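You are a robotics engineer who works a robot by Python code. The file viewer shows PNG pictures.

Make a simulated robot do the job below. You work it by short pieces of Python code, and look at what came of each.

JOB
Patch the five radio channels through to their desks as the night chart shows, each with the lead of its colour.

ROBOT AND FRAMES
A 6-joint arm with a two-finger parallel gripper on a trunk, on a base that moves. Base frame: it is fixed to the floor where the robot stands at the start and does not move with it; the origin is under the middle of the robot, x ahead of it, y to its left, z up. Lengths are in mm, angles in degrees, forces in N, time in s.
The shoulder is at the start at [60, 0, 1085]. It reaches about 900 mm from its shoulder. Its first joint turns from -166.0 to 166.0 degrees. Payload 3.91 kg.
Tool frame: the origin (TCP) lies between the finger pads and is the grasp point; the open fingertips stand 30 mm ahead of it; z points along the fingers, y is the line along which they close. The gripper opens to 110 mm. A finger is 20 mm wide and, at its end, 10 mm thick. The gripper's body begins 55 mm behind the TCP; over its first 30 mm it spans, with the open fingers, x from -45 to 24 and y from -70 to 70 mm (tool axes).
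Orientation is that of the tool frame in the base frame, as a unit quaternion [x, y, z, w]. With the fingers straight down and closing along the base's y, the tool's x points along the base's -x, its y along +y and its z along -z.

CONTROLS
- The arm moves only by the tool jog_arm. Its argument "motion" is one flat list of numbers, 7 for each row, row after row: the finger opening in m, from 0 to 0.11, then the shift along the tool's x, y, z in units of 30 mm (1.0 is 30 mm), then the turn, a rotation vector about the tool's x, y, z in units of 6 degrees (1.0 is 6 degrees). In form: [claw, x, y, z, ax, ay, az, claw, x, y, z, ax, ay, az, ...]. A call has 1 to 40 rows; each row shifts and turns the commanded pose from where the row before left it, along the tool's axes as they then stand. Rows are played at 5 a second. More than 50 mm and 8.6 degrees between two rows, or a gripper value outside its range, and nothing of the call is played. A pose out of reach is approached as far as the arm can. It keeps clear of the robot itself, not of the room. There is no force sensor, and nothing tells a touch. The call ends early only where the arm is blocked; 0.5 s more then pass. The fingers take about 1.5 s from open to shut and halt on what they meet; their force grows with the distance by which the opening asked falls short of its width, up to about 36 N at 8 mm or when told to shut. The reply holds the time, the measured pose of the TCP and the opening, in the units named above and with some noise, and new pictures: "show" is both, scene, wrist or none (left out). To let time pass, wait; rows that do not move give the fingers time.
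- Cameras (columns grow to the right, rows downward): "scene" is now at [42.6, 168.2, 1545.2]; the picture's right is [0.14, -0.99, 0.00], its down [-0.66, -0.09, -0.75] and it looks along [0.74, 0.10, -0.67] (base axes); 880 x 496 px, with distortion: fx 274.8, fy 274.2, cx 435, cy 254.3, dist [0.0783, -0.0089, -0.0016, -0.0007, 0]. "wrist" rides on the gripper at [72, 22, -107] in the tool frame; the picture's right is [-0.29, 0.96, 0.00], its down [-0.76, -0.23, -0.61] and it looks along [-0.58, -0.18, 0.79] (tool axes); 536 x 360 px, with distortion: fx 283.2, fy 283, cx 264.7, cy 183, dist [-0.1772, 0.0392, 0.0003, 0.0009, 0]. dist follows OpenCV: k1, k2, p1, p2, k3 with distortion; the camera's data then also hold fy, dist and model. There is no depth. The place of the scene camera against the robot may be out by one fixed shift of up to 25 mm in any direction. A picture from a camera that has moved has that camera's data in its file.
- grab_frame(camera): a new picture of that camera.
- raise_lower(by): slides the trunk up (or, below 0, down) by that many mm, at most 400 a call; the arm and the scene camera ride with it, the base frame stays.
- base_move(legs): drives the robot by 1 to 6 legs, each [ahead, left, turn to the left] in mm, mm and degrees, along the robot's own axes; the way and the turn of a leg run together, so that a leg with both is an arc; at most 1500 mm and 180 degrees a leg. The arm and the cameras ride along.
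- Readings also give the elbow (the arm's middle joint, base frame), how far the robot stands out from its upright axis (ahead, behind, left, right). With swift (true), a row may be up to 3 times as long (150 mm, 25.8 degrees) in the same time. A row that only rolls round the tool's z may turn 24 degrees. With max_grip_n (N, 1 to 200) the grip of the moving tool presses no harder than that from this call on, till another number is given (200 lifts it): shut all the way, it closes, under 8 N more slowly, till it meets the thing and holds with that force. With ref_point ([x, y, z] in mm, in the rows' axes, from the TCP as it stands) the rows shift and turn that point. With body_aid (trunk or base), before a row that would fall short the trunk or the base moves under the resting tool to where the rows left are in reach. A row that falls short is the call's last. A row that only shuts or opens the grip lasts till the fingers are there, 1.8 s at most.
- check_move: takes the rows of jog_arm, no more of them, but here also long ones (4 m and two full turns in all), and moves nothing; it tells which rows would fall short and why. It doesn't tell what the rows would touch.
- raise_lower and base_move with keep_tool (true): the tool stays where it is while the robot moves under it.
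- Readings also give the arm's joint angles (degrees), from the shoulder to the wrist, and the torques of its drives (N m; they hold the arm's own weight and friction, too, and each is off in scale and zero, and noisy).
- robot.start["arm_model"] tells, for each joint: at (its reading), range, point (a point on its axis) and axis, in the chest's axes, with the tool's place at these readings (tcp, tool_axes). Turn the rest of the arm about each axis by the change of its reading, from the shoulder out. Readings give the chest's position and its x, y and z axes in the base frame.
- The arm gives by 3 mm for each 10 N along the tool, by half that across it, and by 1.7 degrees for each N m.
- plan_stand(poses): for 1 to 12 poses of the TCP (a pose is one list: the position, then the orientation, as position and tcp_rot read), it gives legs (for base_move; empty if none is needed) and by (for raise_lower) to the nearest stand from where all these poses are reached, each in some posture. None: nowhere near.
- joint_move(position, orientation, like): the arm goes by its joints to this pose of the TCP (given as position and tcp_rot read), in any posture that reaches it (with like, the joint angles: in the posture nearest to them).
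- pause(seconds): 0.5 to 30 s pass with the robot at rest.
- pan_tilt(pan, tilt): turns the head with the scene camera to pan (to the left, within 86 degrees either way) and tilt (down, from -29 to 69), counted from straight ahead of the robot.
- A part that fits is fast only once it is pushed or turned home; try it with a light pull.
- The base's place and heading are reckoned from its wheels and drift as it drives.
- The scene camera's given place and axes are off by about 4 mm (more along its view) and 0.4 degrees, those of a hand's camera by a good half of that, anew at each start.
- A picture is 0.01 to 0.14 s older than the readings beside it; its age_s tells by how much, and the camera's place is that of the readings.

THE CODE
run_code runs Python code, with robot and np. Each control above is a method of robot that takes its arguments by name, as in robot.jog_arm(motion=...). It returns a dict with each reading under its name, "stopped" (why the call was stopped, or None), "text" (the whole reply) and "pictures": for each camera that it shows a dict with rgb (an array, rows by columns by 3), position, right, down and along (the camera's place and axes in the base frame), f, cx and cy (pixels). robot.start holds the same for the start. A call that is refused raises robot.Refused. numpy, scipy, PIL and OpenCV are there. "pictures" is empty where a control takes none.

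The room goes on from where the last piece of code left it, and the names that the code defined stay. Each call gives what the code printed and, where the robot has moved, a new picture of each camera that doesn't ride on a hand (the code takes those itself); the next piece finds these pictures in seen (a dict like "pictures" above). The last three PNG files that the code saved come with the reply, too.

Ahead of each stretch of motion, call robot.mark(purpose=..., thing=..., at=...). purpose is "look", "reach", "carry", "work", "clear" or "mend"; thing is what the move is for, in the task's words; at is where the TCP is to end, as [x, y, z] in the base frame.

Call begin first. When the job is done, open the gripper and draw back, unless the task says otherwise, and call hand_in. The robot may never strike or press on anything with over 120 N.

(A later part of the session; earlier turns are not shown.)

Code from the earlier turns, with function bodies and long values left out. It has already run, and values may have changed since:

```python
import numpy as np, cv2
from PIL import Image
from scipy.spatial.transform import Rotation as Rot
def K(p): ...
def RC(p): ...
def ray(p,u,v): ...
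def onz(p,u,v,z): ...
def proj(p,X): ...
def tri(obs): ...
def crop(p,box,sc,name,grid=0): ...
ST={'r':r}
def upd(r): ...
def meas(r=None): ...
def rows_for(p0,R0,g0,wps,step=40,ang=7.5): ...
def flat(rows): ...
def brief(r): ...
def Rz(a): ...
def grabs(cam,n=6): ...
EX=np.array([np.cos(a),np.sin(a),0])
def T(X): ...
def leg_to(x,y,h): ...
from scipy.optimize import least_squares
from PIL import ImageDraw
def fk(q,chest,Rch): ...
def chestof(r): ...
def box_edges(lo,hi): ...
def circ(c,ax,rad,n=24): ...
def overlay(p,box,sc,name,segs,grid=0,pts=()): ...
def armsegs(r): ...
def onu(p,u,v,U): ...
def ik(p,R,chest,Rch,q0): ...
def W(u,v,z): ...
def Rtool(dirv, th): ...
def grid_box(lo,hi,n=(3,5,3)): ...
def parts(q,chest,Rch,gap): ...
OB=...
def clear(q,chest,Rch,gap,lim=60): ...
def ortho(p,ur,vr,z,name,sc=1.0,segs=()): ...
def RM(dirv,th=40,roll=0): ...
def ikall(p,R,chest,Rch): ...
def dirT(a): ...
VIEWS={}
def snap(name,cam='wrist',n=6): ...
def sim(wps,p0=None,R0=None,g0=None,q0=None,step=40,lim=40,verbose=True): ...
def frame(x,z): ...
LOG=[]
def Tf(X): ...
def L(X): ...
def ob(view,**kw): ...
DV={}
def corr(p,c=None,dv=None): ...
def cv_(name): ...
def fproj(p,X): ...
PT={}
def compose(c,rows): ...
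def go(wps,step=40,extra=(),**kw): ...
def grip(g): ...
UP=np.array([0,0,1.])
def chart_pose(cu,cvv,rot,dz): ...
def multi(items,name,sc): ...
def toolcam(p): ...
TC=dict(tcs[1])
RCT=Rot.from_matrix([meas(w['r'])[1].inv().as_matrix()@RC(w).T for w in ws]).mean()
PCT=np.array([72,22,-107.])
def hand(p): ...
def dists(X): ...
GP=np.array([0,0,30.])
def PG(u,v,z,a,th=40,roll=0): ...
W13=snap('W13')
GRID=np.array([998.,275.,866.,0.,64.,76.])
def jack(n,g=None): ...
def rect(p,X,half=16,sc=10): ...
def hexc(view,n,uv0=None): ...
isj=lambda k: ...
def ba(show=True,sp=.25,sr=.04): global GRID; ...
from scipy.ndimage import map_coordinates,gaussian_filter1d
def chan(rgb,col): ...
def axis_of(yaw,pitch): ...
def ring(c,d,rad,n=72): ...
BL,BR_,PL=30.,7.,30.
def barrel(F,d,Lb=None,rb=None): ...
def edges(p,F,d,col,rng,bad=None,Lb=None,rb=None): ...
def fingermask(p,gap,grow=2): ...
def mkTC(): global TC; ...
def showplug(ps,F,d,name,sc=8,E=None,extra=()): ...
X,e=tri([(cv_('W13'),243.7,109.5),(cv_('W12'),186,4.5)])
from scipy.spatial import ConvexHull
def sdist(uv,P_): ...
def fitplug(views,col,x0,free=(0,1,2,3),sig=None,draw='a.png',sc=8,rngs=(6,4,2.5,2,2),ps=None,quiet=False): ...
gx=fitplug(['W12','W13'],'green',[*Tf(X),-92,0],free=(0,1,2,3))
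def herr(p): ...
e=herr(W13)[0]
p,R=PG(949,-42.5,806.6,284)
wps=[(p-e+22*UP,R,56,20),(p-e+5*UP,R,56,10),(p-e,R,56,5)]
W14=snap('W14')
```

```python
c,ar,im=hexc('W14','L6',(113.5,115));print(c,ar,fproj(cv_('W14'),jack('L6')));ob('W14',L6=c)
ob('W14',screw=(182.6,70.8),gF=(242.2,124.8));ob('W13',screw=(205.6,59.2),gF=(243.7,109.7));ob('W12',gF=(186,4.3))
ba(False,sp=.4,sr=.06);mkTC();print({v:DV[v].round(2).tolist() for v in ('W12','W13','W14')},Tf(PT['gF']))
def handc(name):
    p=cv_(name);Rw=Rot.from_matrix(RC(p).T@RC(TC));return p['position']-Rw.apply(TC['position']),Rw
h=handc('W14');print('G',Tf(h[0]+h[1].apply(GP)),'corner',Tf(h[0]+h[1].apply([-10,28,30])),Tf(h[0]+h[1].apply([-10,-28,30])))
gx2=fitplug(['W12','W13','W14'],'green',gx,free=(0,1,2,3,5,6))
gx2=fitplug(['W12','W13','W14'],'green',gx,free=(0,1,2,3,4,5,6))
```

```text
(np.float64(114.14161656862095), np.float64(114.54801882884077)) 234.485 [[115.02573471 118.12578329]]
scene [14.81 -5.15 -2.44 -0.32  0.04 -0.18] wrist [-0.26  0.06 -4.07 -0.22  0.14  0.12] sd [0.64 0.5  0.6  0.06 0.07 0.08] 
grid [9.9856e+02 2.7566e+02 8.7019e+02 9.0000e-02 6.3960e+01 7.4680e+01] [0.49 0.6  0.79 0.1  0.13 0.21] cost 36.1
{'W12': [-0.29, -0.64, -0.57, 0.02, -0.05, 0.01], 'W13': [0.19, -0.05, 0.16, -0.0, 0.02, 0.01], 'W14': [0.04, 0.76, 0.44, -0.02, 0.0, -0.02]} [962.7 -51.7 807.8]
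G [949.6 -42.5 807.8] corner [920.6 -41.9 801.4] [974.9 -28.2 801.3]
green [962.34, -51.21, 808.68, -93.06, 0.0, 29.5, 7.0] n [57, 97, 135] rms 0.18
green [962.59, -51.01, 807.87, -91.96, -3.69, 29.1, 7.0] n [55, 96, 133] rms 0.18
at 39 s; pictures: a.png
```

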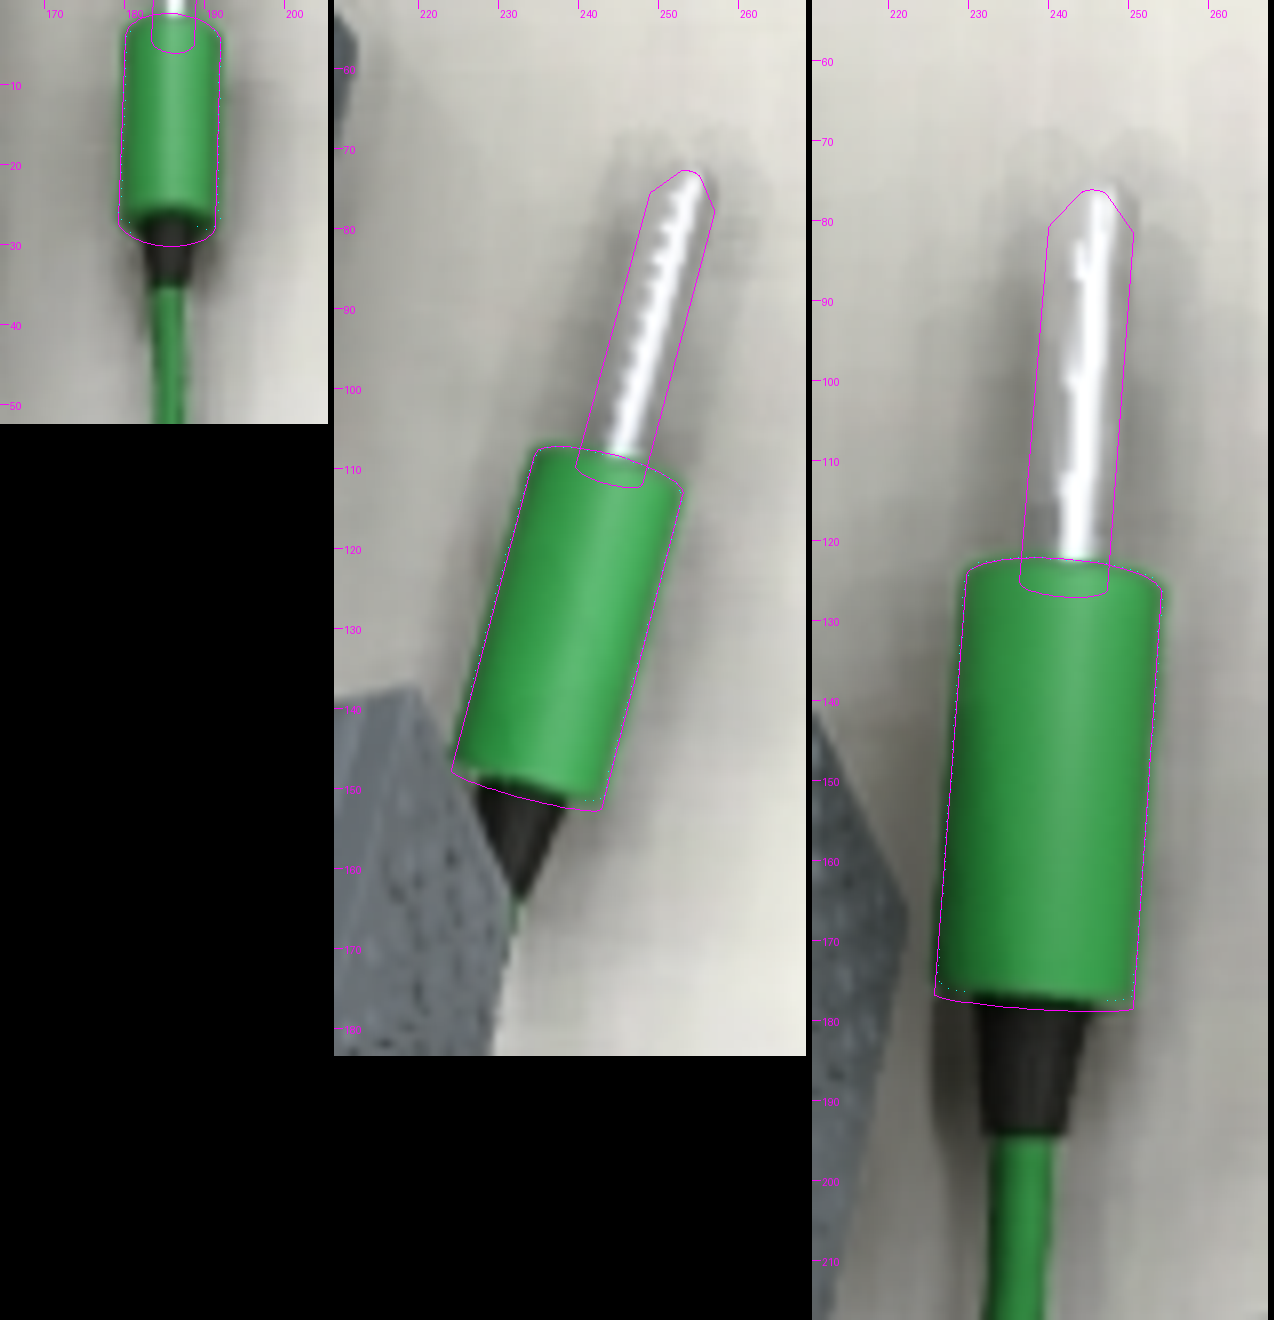

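```python
r=go([],extra=grip(0))
W15=snap('W15');print(Tf(hand(W15)[0]),Tf(hand(W14)[0]))
crop(W15,(180,30,340,240),5,'b.png',10)
c,ar,im=hexc('W15','L6',(113.5,115));print(c,ar)
```

```text
t 40.1 T [945.9 -24.7 829.7] err [ 1.2 -2.6  0.2] rot [-0.07 -0.34 -0.28] gap 13.7 stopped None 
 J [30.9, 80.2, 0.0, 52.0, -59.4, 32.3, -86.7] Tq [0.09, -22.7, -0.57, -5.61, -0.29, 0.11, -0.01] chest [436.3, 297.3, 1143.6]
[945.  -23.8 831. ] [944.9 -24.7 831.3]
(np.float64(114.68593112586086), np.float64(116.09959214573688)) 233.95
at 40 s; pictures: scene, b.png
```

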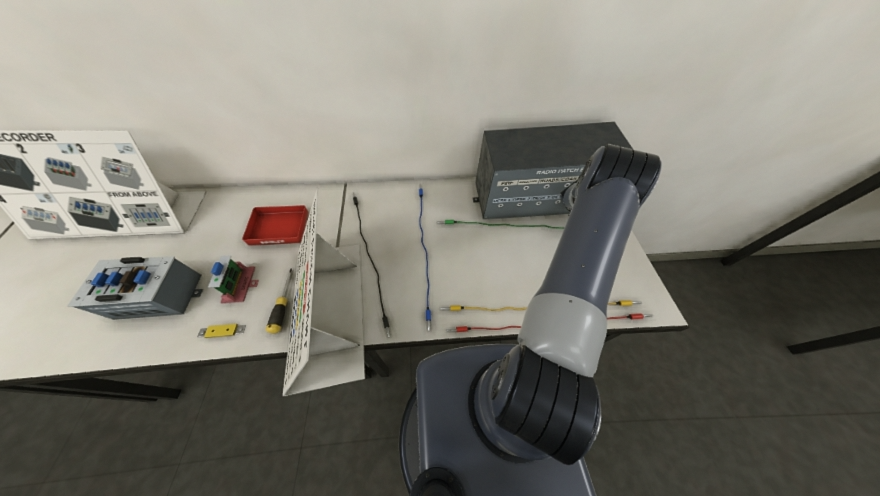

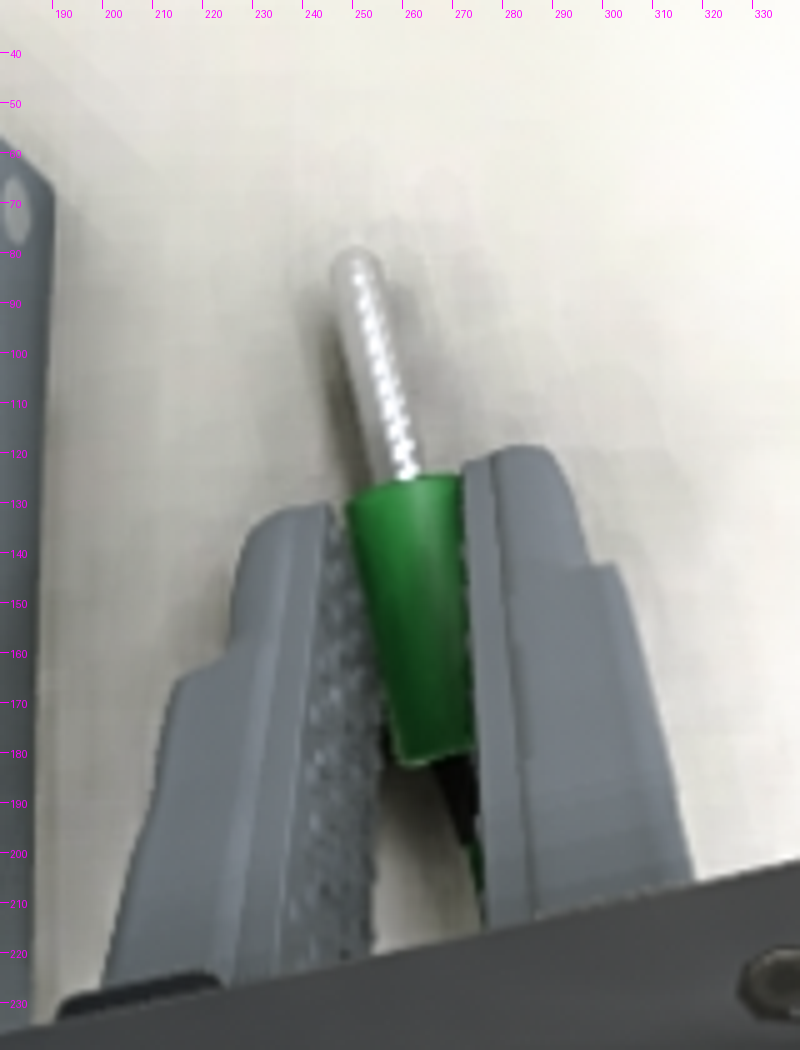

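```python
ob('W15',L6=c)
def gview(name,th=40):
    # the wrist picture in a frame tied to the hand: u along the held plug, origin at the fingertips' middle
    p=dict(VIEWS[name]);P0,R0=PG(0,0,0,0,th);p['position']=P0+R0.apply(TC['position']);p['right'],p['down'],p['along']=R0.apply(RC(TC));return p
gv=gview('W15')
print(Tf(onz(gv,260.5,127,0)),Tf(onz(gv,250.5,83.5,0)))
BL=29.6
hx=fitplug(None,'green',[9,0,0,0,0],free=(0,1,3),ps=[gv],rngs=(5,3,2,2))
hx=fitplug(None,'green',[9,0,0,0,0],free=(0,1,3,5),ps=[gv],rngs=(5,3,2,2),sc=12)
def pinrect(p,F,d,sc=12,name='b.png'):
    l=np.cross(UP,d);l/=np.linalg.norm(l);a_=np.arange(42*sc,-36*sc,-1)/sc;b_=np.arange(14*sc,-14*sc,-1)/sc
    P_=F+a_[:,None,None]*d+b_[None,:,None]*l;uv=fproj(p,P_.reshape(-1,3)).reshape(len(a_),len(b_),2).astype(np.float32)
    im=Image.fromarray(cv2.remap(p['rgb'],uv[...,0],uv[...,1],cv2.INTER_CUBIC));dr=ImageDraw.Draw(im)
    for t in range(-34,42,2):
        y=(42-t)*sc;dr.line([0,y,(14 if t%10 else 30),y],fill='red');dr.line([28*sc-14,y,28*sc,y],fill='red')
        if t%10==0: dr.text((32,y-5),str(t),fill='red')
    for t in (-3.17,0,3.17): dr.line([(14-t)*sc,0,(14-t)*sc,6*sc],fill='red')
    return im
def side(ims,name):
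    o=Image.new('RGB',(sum(i.width+6 for i in ims),max(i.height for i in ims)));x=0
    for i in ims: o.paste(i,(x,0));x+=i.width+6
    o.save(name)
kx=fitplug(['W9','W10','W11'],'black',[629,658.7,807.5,195,0],free=(0,1,3),draw=None)
side([pinrect(gv,W(*hx[:3]),axis_of(*hx[3:5]))]+[pinrect(cv_(v),W(*kx[:3]),axis_of(*kx[3:5])) for v in ('W9','W11')]+[pinrect(cv_('W13'),W(962.4,-51.2,808),axis_of(-93.1,0))],'b.png')
```

```text
[7.8 0.3 0. ] [34.6  0.1 -0. ]
green [6.9, 1.22, 0.0, 0.76, 0.0, 29.6, 7.0] n [29] rms 0.18
green [6.9, -0.07, 0.0, -1.97, 0.0, 29.99, 7.0] n [29] rms 0.15
black [629.85, 658.73, 807.5, 194.61, 0.0, 29.6, 7.0] n [73, 85, 67] rms 0.26
at 40 s; pictures: a.png, b.png
```

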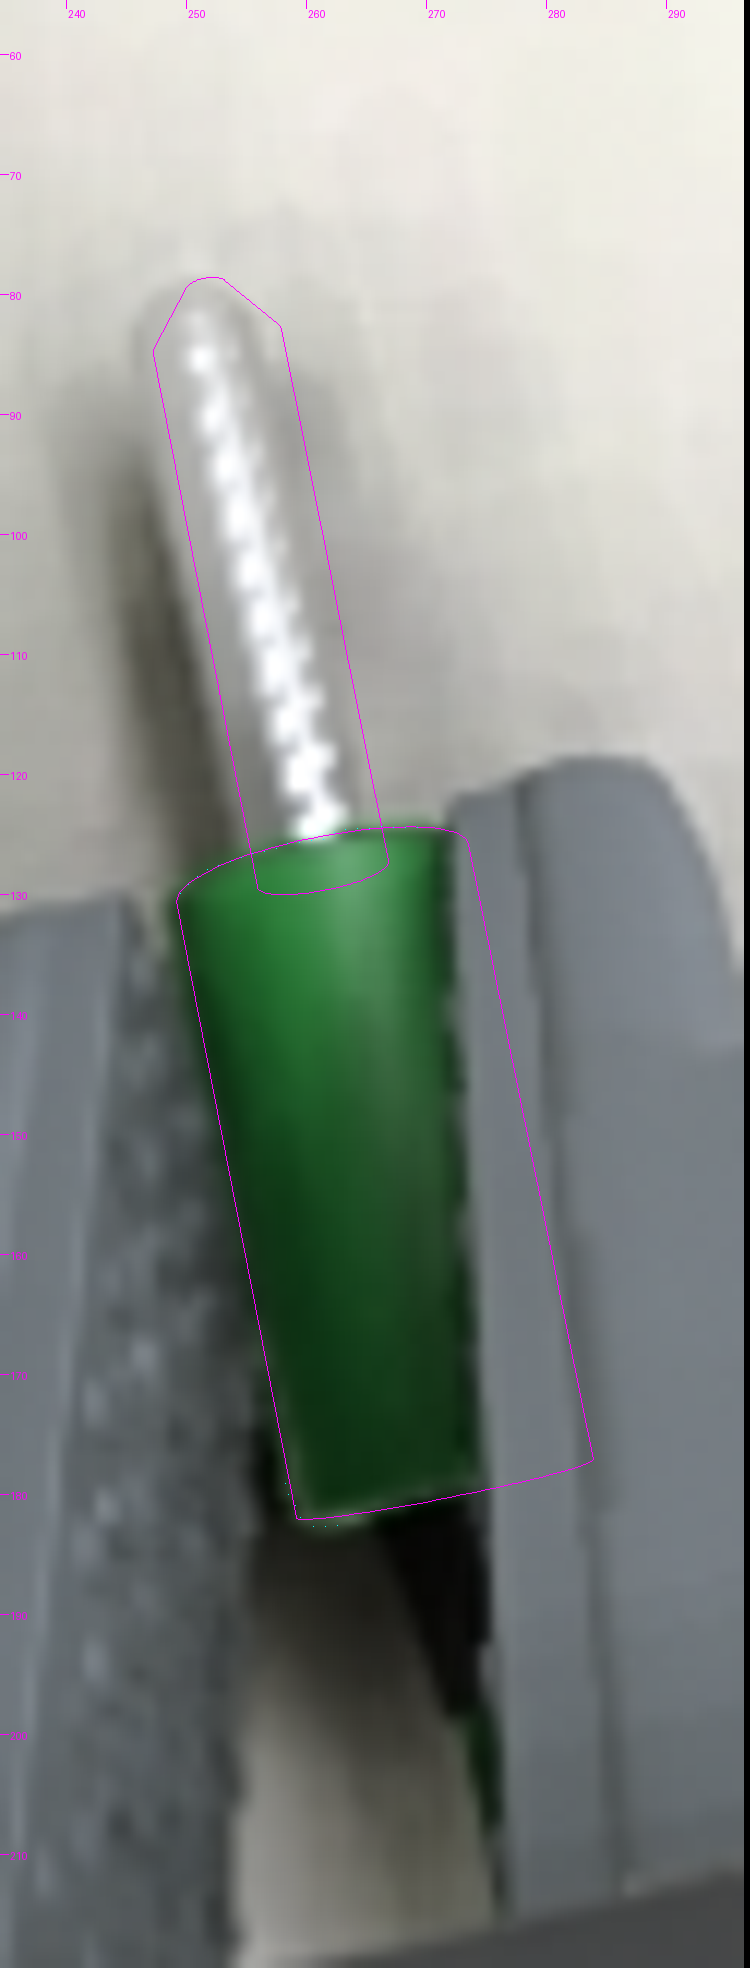

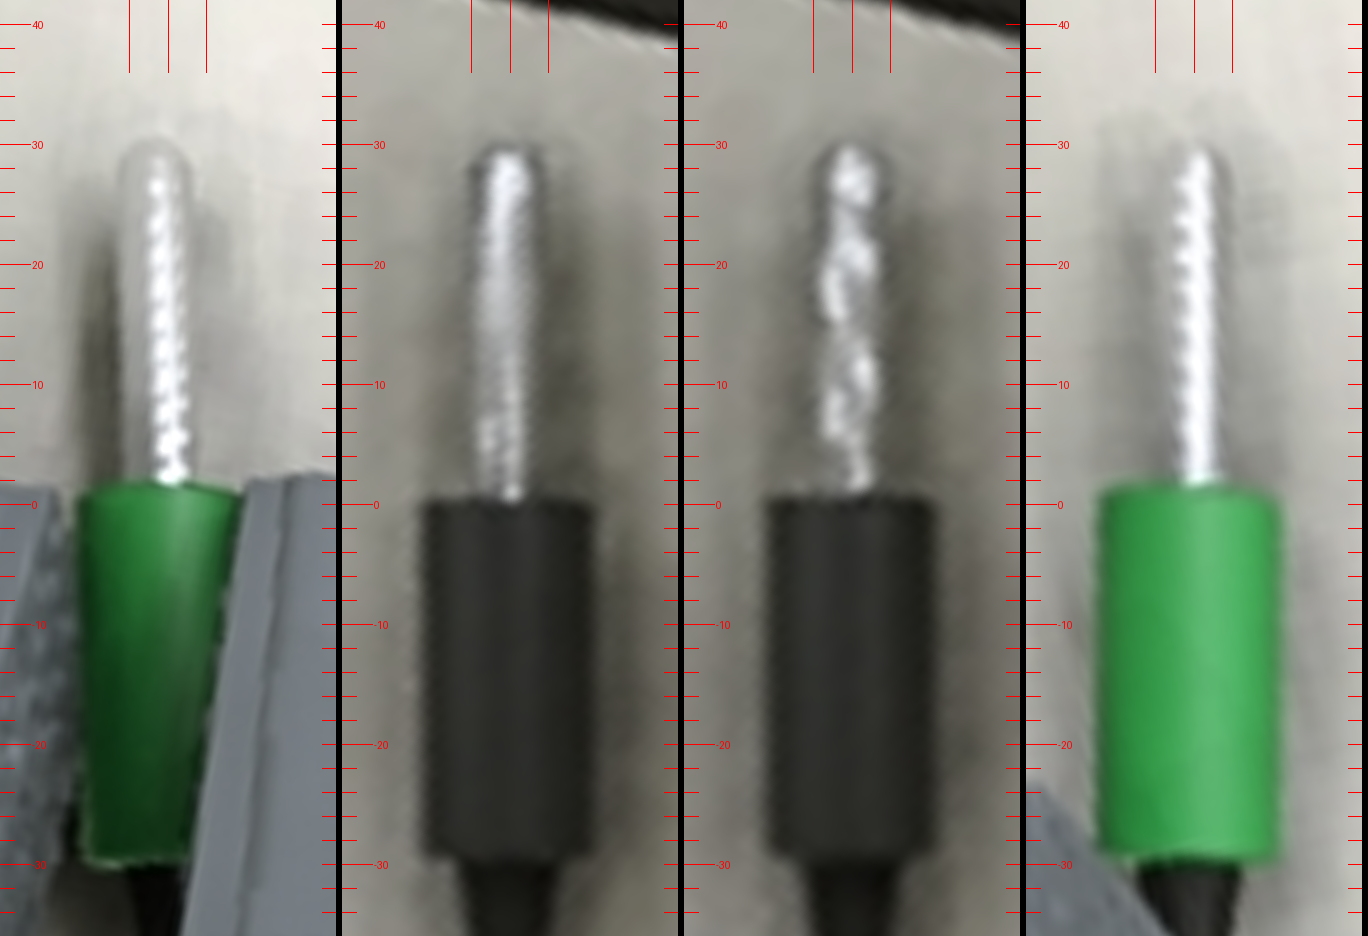

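```python
BL=30.;PL=30.3
robot.mark(purpose='mend',thing='green lead, right plug',at=L(ST['cmd'][0]-6*dirT(284)))
p,R=ST['cmd']
r=go([(p,R,22),(p,R,22),(p-6.3*dirT(284)-0.3*UP,R,22,4),(p-6.3*dirT(284)-0.3*UP,R,22)],extra=grip(0))
W16=snap('W16');print(Tf(hand(W16)[0]))
gv=gview('W16')
hx=fitplug(None,'green',[13,0,0,0,0],free=(0,1),ps=[gv],rngs=(6,4,2,2),sc=8)
side([pinrect(gv,W(hx[0],0,0),axis_of(0,0))],'b.png')
```

```text
t 41.9 T [943.5 -17.8 829.5] err [ 0.4 -1.8  0.3] rot [-0.02  0.13 -0.18] gap 13.7 stopped None 
 J [30.4, 79.6, 0.0, 53.9, -62.0, 31.8, -83.4] Tq [-1.97, -20.75, -0.7, -4.81, 0.07, -0.4, 0.03] chest [435.9, 297.4, 1143.6]
[942.1 -17.6 829.3]
green [13.7, 0.29, 0.0, 0.0, 0.0, 30.0, 7.0] n [39] rms 0.2
at 42 s; pictures: scene, a.png, b.png
```

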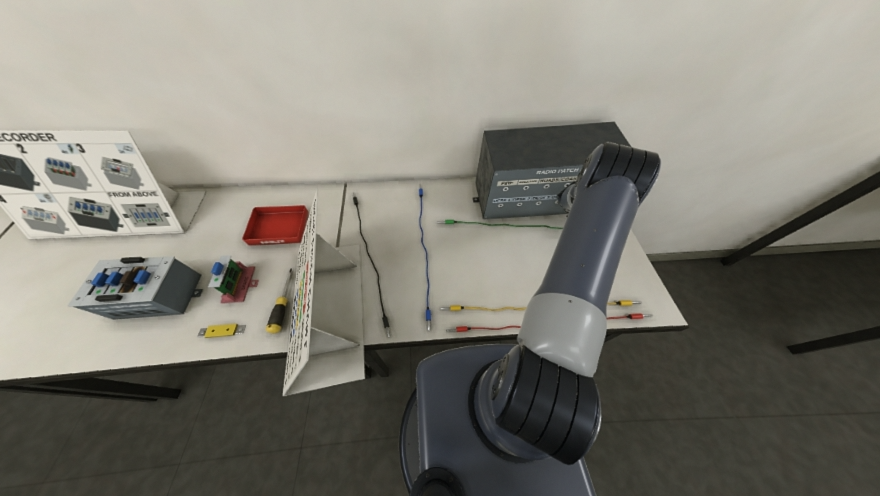

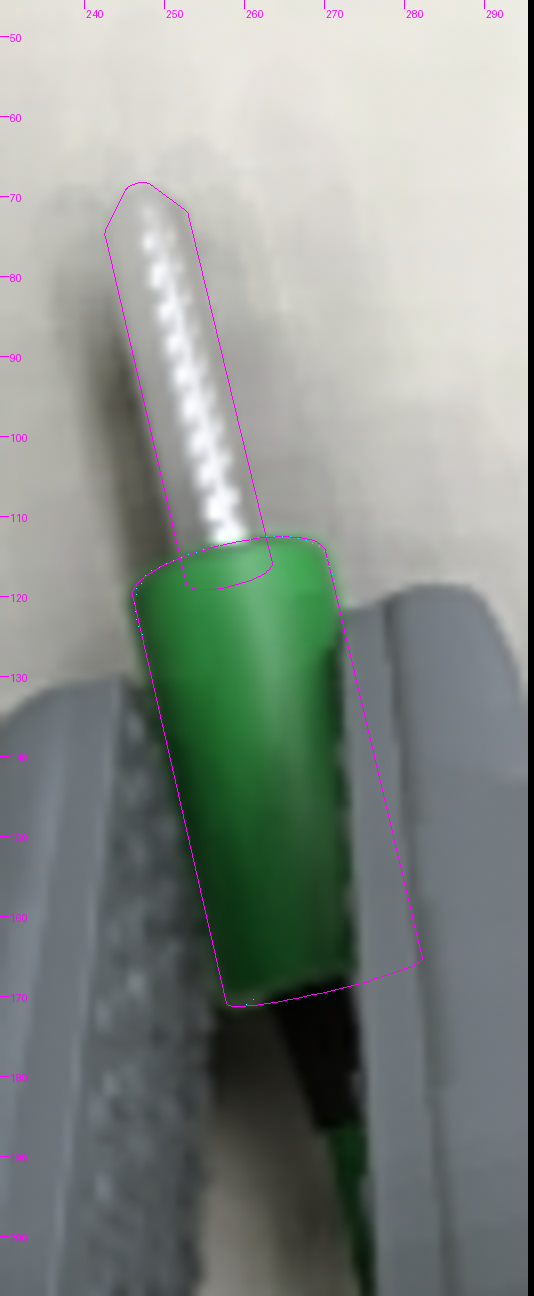

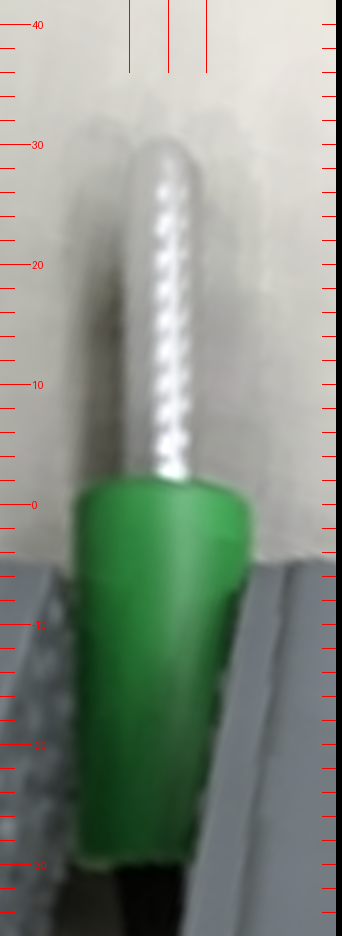

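```python
def jsim(q1,q2,gap=14,n=12,show=False):
    ch=chestof(ST['r']);worst={}
    for t in np.linspace(0,1,n):
        q=np.array(q1)*(1-t)+np.array(q2)*t;tc,Rt,_,_=fk(q,*ch);G=tc+Rt@GP;d=Rt@np.array([np.cos(np.radians(40)),0,np.sin(np.radians(40))])
        if show: print('  ',Tf(G),'tip',Tf(G+44*d))
        for k,v in clear(q,*ch,gap,60).items(): worst[k]=min(worst.get(k,999),v)
    print(worst)
def jmove(p,R,like):
    r=upd(robot.joint_move(position=L(p),orientation=[float(x) for x in R.as_quat()],like=[float(x) for x in like]));ST['cmd']=(np.array(L(p)),R);LOG.append(r)
    pm,Rm=meas();print('t',r['t'],'T',Tf(pm),'err',Tf(pm-p),'rot',np.degrees((R.inv()*Rm).as_rotvec()).round(2),'gap',r['finger_gap'],'stopped',r['stopped'],'\n J',r['joint angles'],'chest',r['chest position'])
    return r
p,R=ST['cmd']
wps=[(p+15*UP-5*EX,R,0,15),(*PG(880,30,900,295),0,35)]
rows,q1=sim(wps,*ST['cmd'],14,ST['r']['joint angles'])
pe,Re=PG(905,275.7,895,0)
q2,e=ik(pe,Re,*chestof(ST['r']),[18,60,0,95,-45,-20,-150]);print(q2.round(),e)
jsim(q1,q2,show=True)
sim([(*PG(950,275.7,870,0),14),(*PG(985,275.7,870,0),14,8)],pe,Re,14,q2);
```

```text
rows 6 maxstep 8.6 err 0.0 end [ 30.  57.  87. -84.  22. -67.] min [ 30.  57.  54. -84.  22. -83.] max [ 30.  80.  87. -62.  32. -67.] {'fing-bay': 38, 'fing-table': 8, 'body-bay': 8, 'flange-bay': 38}
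[  20.   51.    0.  107.  -38.  -20. -159.] 2.0027161579797598e-13
   [880.  30. 900.] tip [898.6  -9.9 900. ]
   [881.8  57.4 889.4] tip [904.6  19.8 886.6]
   [883.8  84.6 881.2] tip [910.5  50.  876. ]
   [885.9 111.4 875.3] tip [916.2  80.2 868.3]
   [888.2 137.3 871.6] tip [921.8 110.  863.5]
   [890.7 162.2 869.9] tip [927.  139.  861.4]
   [893.2 185.7 870.2] tip [932.  166.6 862. ]
   [895.8 207.7 872.4] tip [936.5 192.7 864.9]
   [898.4 227.8 876.1] tip [940.5 216.8 870. ]
   [900.8 245.9 881.2] tip [944.  238.8 877. ]
   [903.1 261.9 887.6] tip [946.9 258.5 885.4]
   [905.  275.7 895. ] tip [949.  275.7 895. ]
{}
rows 7 maxstep 4.7 err 0.0 end [  16.   59.   91.  -49.  -13. -144.] min [  16.   51.   91.  -49.  -20. -159.] max [  20.   59.  107.  -38.  -13. -144.] {'fing-bay': 6, 'cam-bay': 24}
at 42 s; pictures: none, as the robot has not moved
```

```python
robot.mark(purpose='carry',thing='green lead to DESK 1',at=L(PG(985,275.7,870,0)[0]))
r=go(wps)
pe,Re=PG(925,275.7,885,0)
q2,e=ik(pe,Re,*chestof(ST['r']),[18,60,0,95,-45,-20,-150]);jsim(r['joint angles'],q2)
r=jmove(pe,Re,q2)
W17=snap('W17');S17=snap('S17','scene');print(Tf(herr(W17)[0]),herr(W17)[1].round(2))
crop(W17,(0,0,536,360),3,'b.png',20);crop(S17,(400,120,660,340),5,'a.png',10)
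```

```text
t 43.6 T [872.6  46.7 922.1] err [ 0.8 -0.8 -0.9] rot [-0.18  0.2  -0.13] gap 13.6 stopped None 
 J [30.2, 57.1, 0.0, 86.0, -84.0, 22.3, -67.8] Tq [0.36, -19.3, -0.61, -5.1, -0.17, 0.24, -0.01] chest [436.1, 297.5, 1143.5]
{}
Traceback (most recent call last):
  File "code41", line 6, in <module>
    r=jmove(pe,Re,q2)
  File "code40", line 10, in jmove
    r=upd(robot.joint_move(position=L(p),orientation=[float(x) for x in R.as_quat()],like=[float(x) for x in like]));ST['cmd']=(np.array(L(p)),R);LOG.append(r)
          ~~~~~~~~~~~~~~~~^^^^^^^^^^^^^^^^^^^^^^^^^^^^^^^^^^^^^^^^^^^^^^^^^^^^^^^^^^^^^^^^^^^^^^^^^^^^^^^^^^^^^^^^^
Refused: it found no way there; nothing moved
at 44 s; pictures: scene
```

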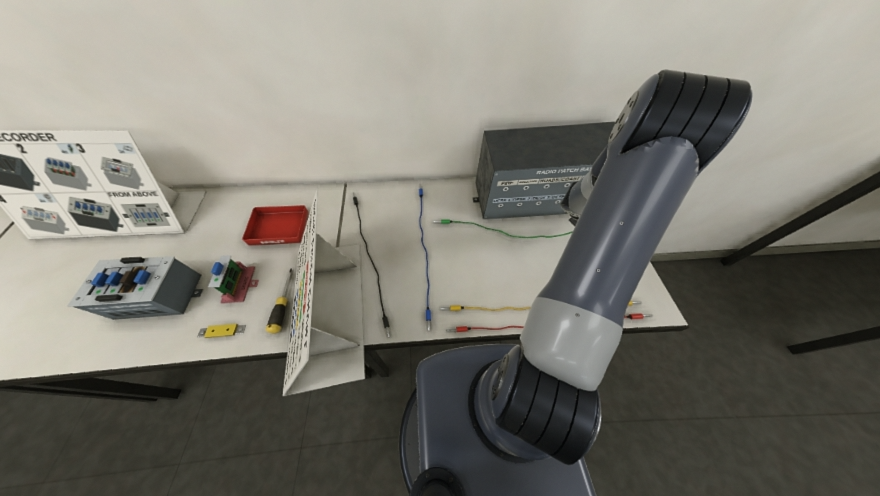

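```python
def jwps(q1,q2,g,n,pend=None):
    ch=chestof(ST['r']);c0=ST['cmd'];t0,R0,_,_=fk(q1,*ch);dp0=c0[0]-t0;dr0=(c0[1]*Rot.from_matrix(R0).inv()).as_rotvec();out=[]
    for t in np.linspace(0,1,n+1)[1:]:
        q=np.array(q1)*(1-t)+np.array(q2)*t;tc,Rt,_,_=fk(q,*ch)
        out.append((tc+dp0*(1-t),Rot.from_rotvec(dr0*(1-t))*Rot.from_matrix(Rt),g,48))
    return out
q1,e=ik(*ST['cmd'],*chestof(ST['r']),ST['r']['joint angles'])
print(q1.round(),q2.round())
for n in (11,12,14):
    wps=jwps(q1,q2,0,n);rows,q=sim(wps,*ST['cmd'],0,q1)
    print(robot.check_move(motion=flat(rows))['text'])
jsim(q1,q2,show=True)
```

```text
[ 30.  57.   0.  87. -84.  22. -67.] [  19.   53.    0.  103.  -38.  -19. -157.]
rows 11 maxstep 8.2 err 0.0 end [  19.   53.  103.  -38.  -19. -157.] min [  19.   53.   87.  -84.  -19. -157.] max [ 30.  57. 103. -38.  22. -67.] {}
every row is in reach
rows 12 maxstep 7.5 err 0.0 end [  19.   53.  103.  -38.  -19. -157.] min [  19.   53.   87.  -84.  -19. -157.] max [ 30.  57. 103. -38.  22. -67.] {}
every row is in reach
rows 14 maxstep 6.4 err 0.0 end [  19.   53.  103.  -38.  -19. -157.] min [  19.   53.   87.  -84.  -19. -157.] max [ 30.  57. 103. -38.  22. -67.] {}
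every row is in reach
   [880.  30. 900.] tip [898.6  -9.9 900. ]
   [883.8  56.8 889. ] tip [906.5  19.2 886.2]
   [887.7  83.5 880.2] tip [914.4  48.9 875.1]
   [891.8 109.8 873.5] tip [922.   78.6 866.8]
   [895.9 135.4 869. ] tip [929.4 108.  861.2]
   [900.2 160.1 866.4] tip [936.5 136.6 858.2]
   [904.5 183.5 865.7] tip [943.2 164.2 857.8]
   [908.9 205.5 866.8] tip [949.5 190.3 859.6]
   [913.1 225.9 869.4] tip [955.3 214.8 863.6]
   [917.3 244.5 873.4] tip [960.5 237.3 869.3]
   [921.3 261.1 878.7] tip [965.1 257.6 876.5]
   [925.  275.7 885. ] tip [969.  275.7 885. ]
{}
at 44 s; pictures: scene
```

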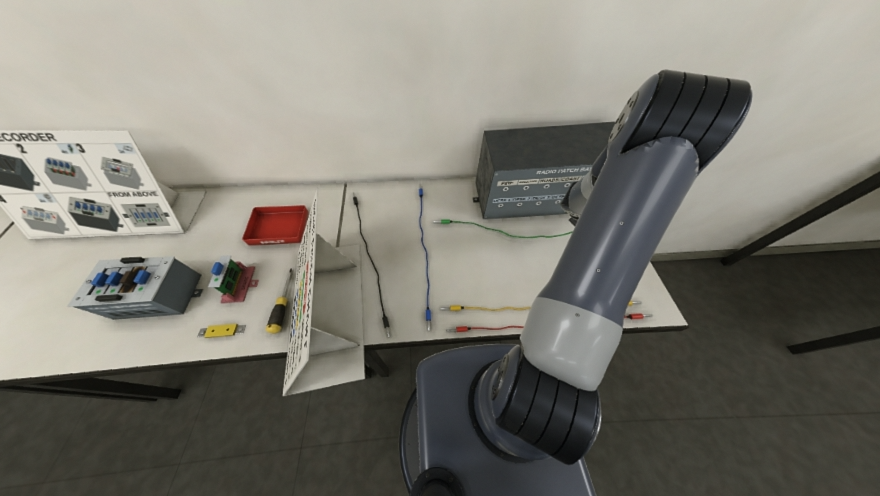

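```python
robot.mark(purpose='carry',thing='green lead to DESK 1',at=L(PG(985,275.7,870,0)[0]))
r=go(wps)
W17=snap('W17');S17=snap('S17','scene');print(Tf(herr(W17)[0]),herr(W17)[1].round(2))
crop(W17,(0,0,536,360),3,'b.png',20);crop(S17,(400,120,660,340),5,'a.png',10)
```

```text
t 46.9 T [906.1 274.4 908.9] err [ 0.4 -1.3  0.9] rot [-0.1  -0.07  0.14] gap 13.7 stopped None 
 J [19.2, 53.3, 0.0, 102.5, -39.8, -18.3, -155.9] Tq [0.41, -16.46, -0.64, -3.62, 0.05, -0.79, 0.02] chest [435.1, 299.7, 1145.1]
[-0.7 -3.3  1. ] [ 0.    0.09 -0.09]
at 47 s; pictures: scene, b.png, a.png
```

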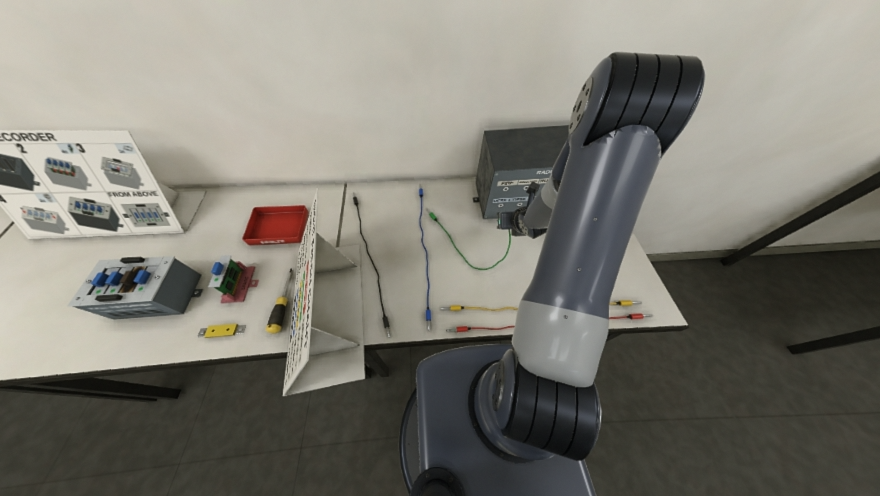

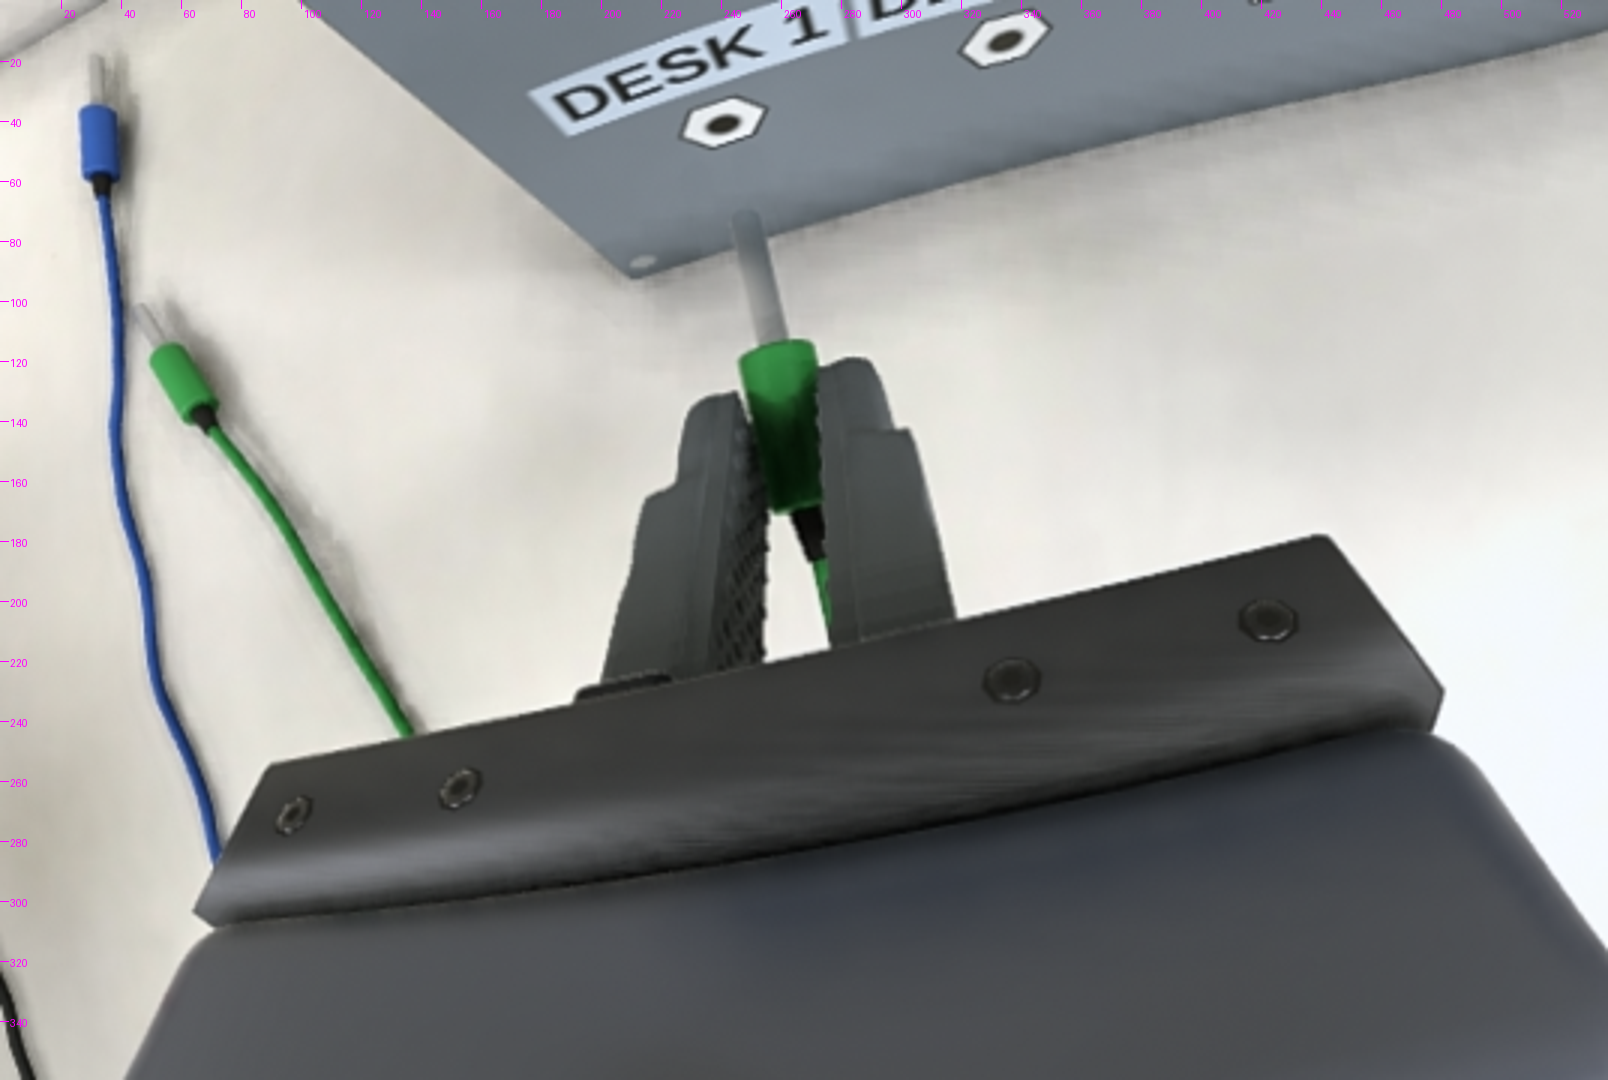

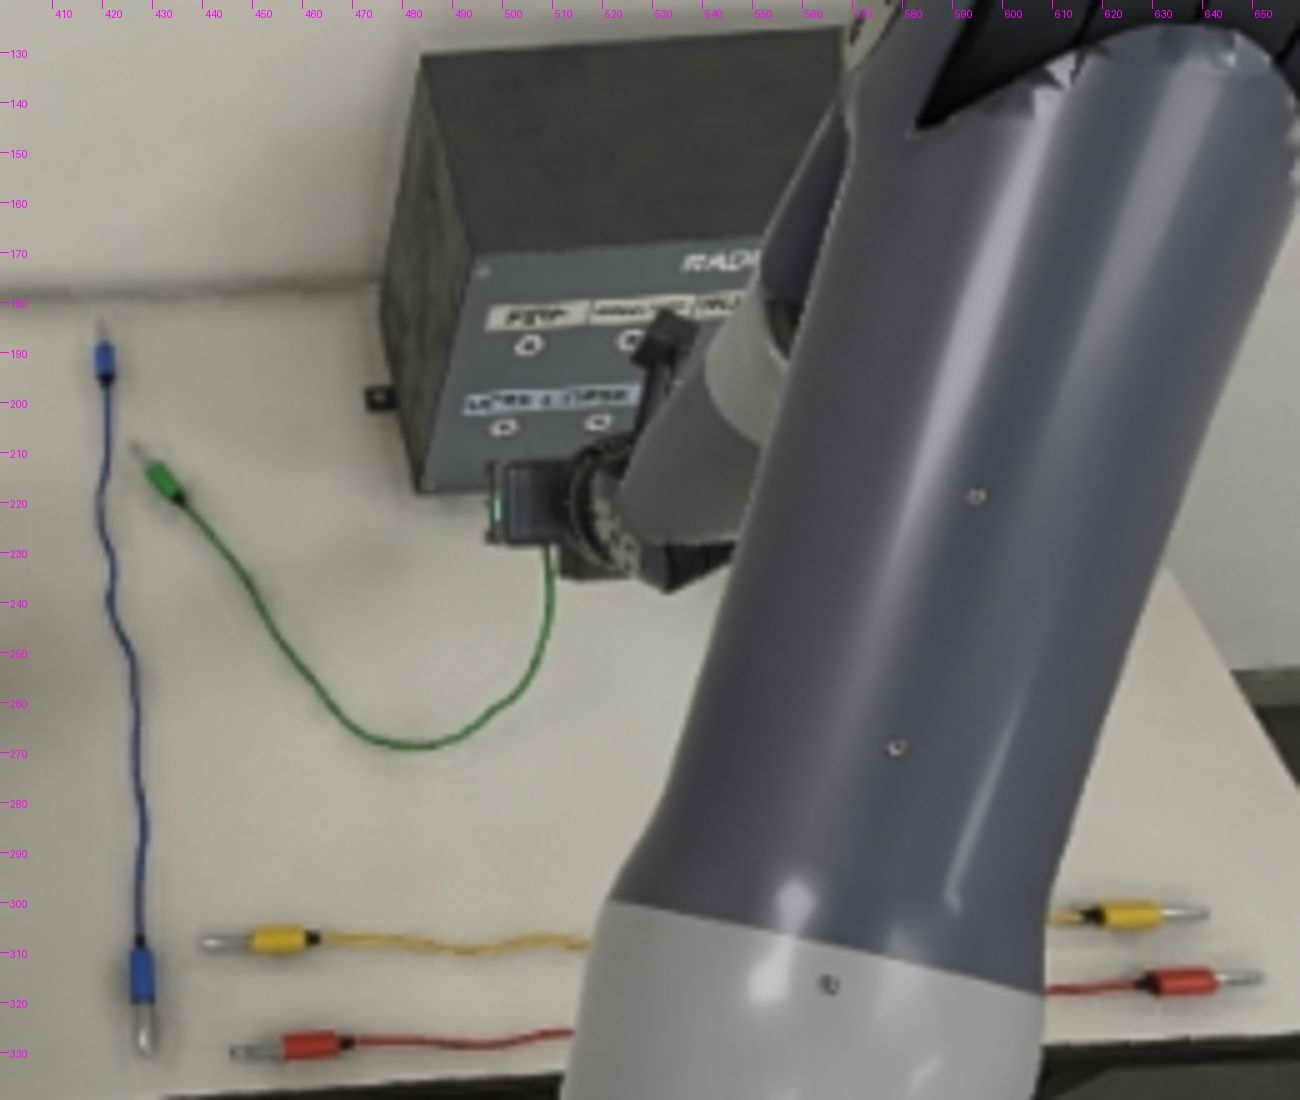

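```python
def addj(view,names,guess=None):
    p=cv_(view)
    for n in names:
        uv=fproj(p,jack(n))[0] if not guess or n not in guess else guess[n]
        c,ar,im=hexc(view,n,uv);print(view,n,np.round(c,2),'pred',fproj(p,jack(n))[0].round(2),round(ar))
        if 195<ar<250: ob(view,**{n:c})
addj('W17',['L1','L2'],dict(L1=(240.7,40.3),L2=(334.5,13)))
ob('W17',bluef=(32.7,46.7))
ba(False,sp=.5,sr=.06);mkTC();print(DV['W17'].round(2),Tf(PT['bluef']))
gv=gview('W17')
hx=fitplug(None,'green',[13.7,0,.6,0,0],free=(0,1),ps=[gv],rngs=(3,2,2),sc=8)
side([pinrect(gv,W(hx[0],0,.6),axis_of(0,0))],'b.png')
def plugworld(name,hx):
    # barrel front centre and axis in the room, from the seat in the hand
    h=handc(name);P0,R0=PG(0,0,0,0);F=h[0]+h[1].apply(R0.inv().apply(W(*hx[:3])-P0));d=h[1].apply(R0.inv().apply(axis_of(*hx[3:5])));return F,d
F,d=plugworld('W17',hx);print('tip-jack',Tf(F+PL*d-jack('L1')),Tf(d*100))
```

```text
W17 L1 [240.55  40.61] pred [238.46  39.69] 224
W17 L2 [334.58  12.74] pred [332.68  11.64] 227
scene [13.33 -6.05 -3.01 -0.25 -0.03 -0.2 ] wrist [-0.69 -0.45 -3.88 -0.24  0.16  0.08] sd [0.48 0.42 0.65 0.06 0.06 0.08] 
grid [9.9848e+02 2.7522e+02 8.7003e+02 1.5000e-01 6.3890e+01 7.4620e+01] [0.44 0.49 0.78 0.09 0.11 0.19] cost 35.8
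[-0.37 -0.18 -0.27  0.01 -0.01 -0.02] [1142.4  542.4  805.9]
green [13.78, 0.55, 0.6, 0.0, 0.0, 30.0, 7.0] n [39] rms 0.2
tip-jack [-29.9  -2.1  16.9] [100.   -0.1  -0.1]
at 47 s; pictures: a.png, b.png
```

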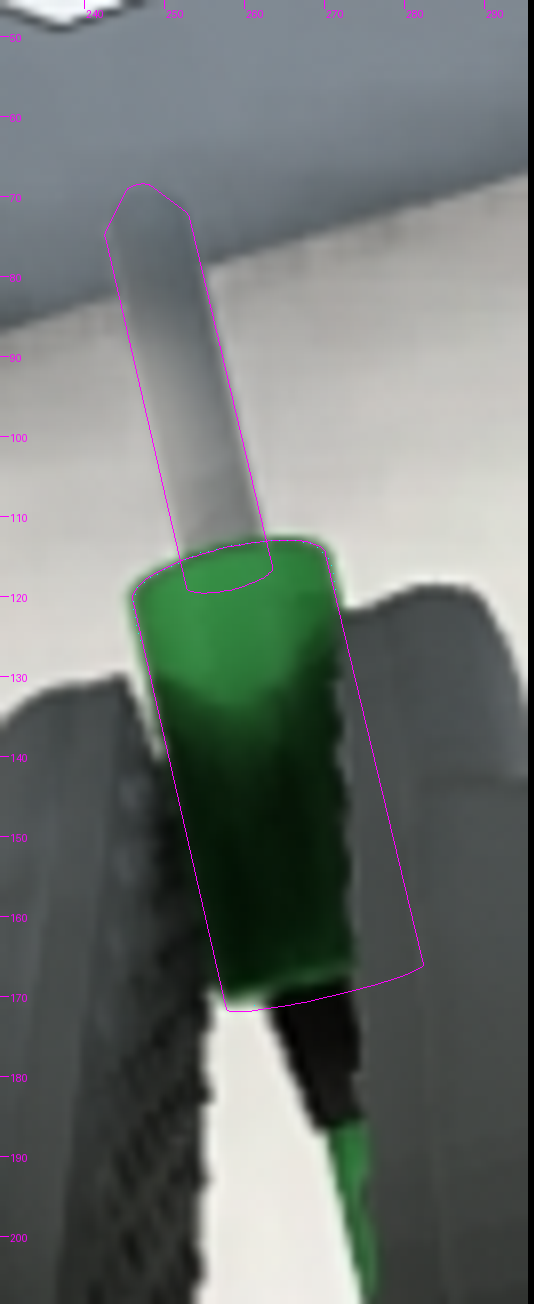

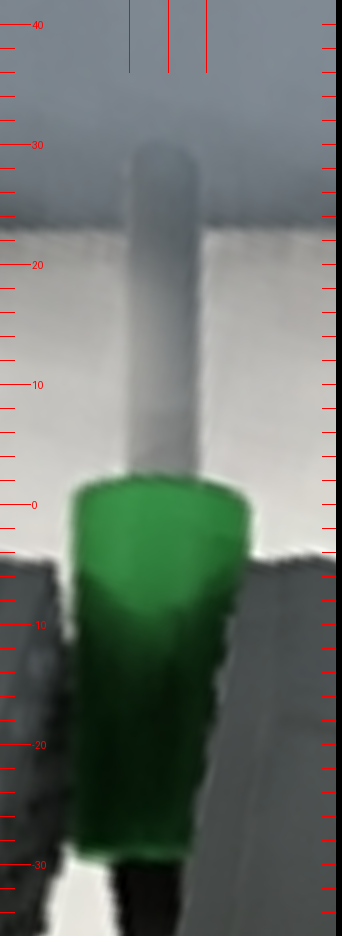

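```python
def shift(du,dv,dz,st=10,g=None): 
    p,R=ST['cmd'];return (p+W(du,dv,dz),R,ST['g'] if g is None else g,st)
r=go([shift(16,2.1,-15.5,12),shift(26,2.1,-16.9,6)])
W18=snap('W18')
def lineup(name,jn,hx,others=(),sc=9):
    p=cv_(name);F,d=plugworld(name,hx);print('by pose: tip-jack',Tf(F+PL*d-jack(jn)),'axis',Tf(d*100))
    out=[]
    for n in (jn,)+tuple(others):
        try: c,ar,im=hexc(name,n)
        except Exception as e_: print(n,'not seen');continue
        o,dd=ray(p,*c);X=jack(n);X2=o+dd*((X-o)@EX)/(dd@EX);print(' ',n,np.round(c,2),round(ar),'seen-minus-model',Tf(X2-X));out.append((n,c,ar))
    showplug([p],F,d,'a.png',sc,extra=[jack(jn),jack(jn)+12*UP]);return out
lineup('W18','L1',hx,['L2'])
crop(W18,(0,0,536,360),2,'b.png',20)
```

```text
t 48.4 T [932.2 277.3 889.7] err [ 0.5 -0.5 -1.4] rot [ 0.08 -0.18 -0.04] gap 13.7 stopped None 
 J [17.6, 57.5, 0.0, 97.0, -39.4, -16.9, -154.8] Tq [0.28, -18.43, -0.64, -3.31, 0.19, -0.85, -0.07] chest [435.2, 299.7, 1145.1]
by pose: tip-jack [-3.7  1.3 -1.7] axis [100.   -0.3  -0.3]
  L1 [246.02  61.76] 223 seen-minus-model [-0.   0.4  0.5]
  L2 [354.05  30.95] 222 seen-minus-model [-0.   0.7  0.4]
at 48 s; pictures: scene, a.png, b.png
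```

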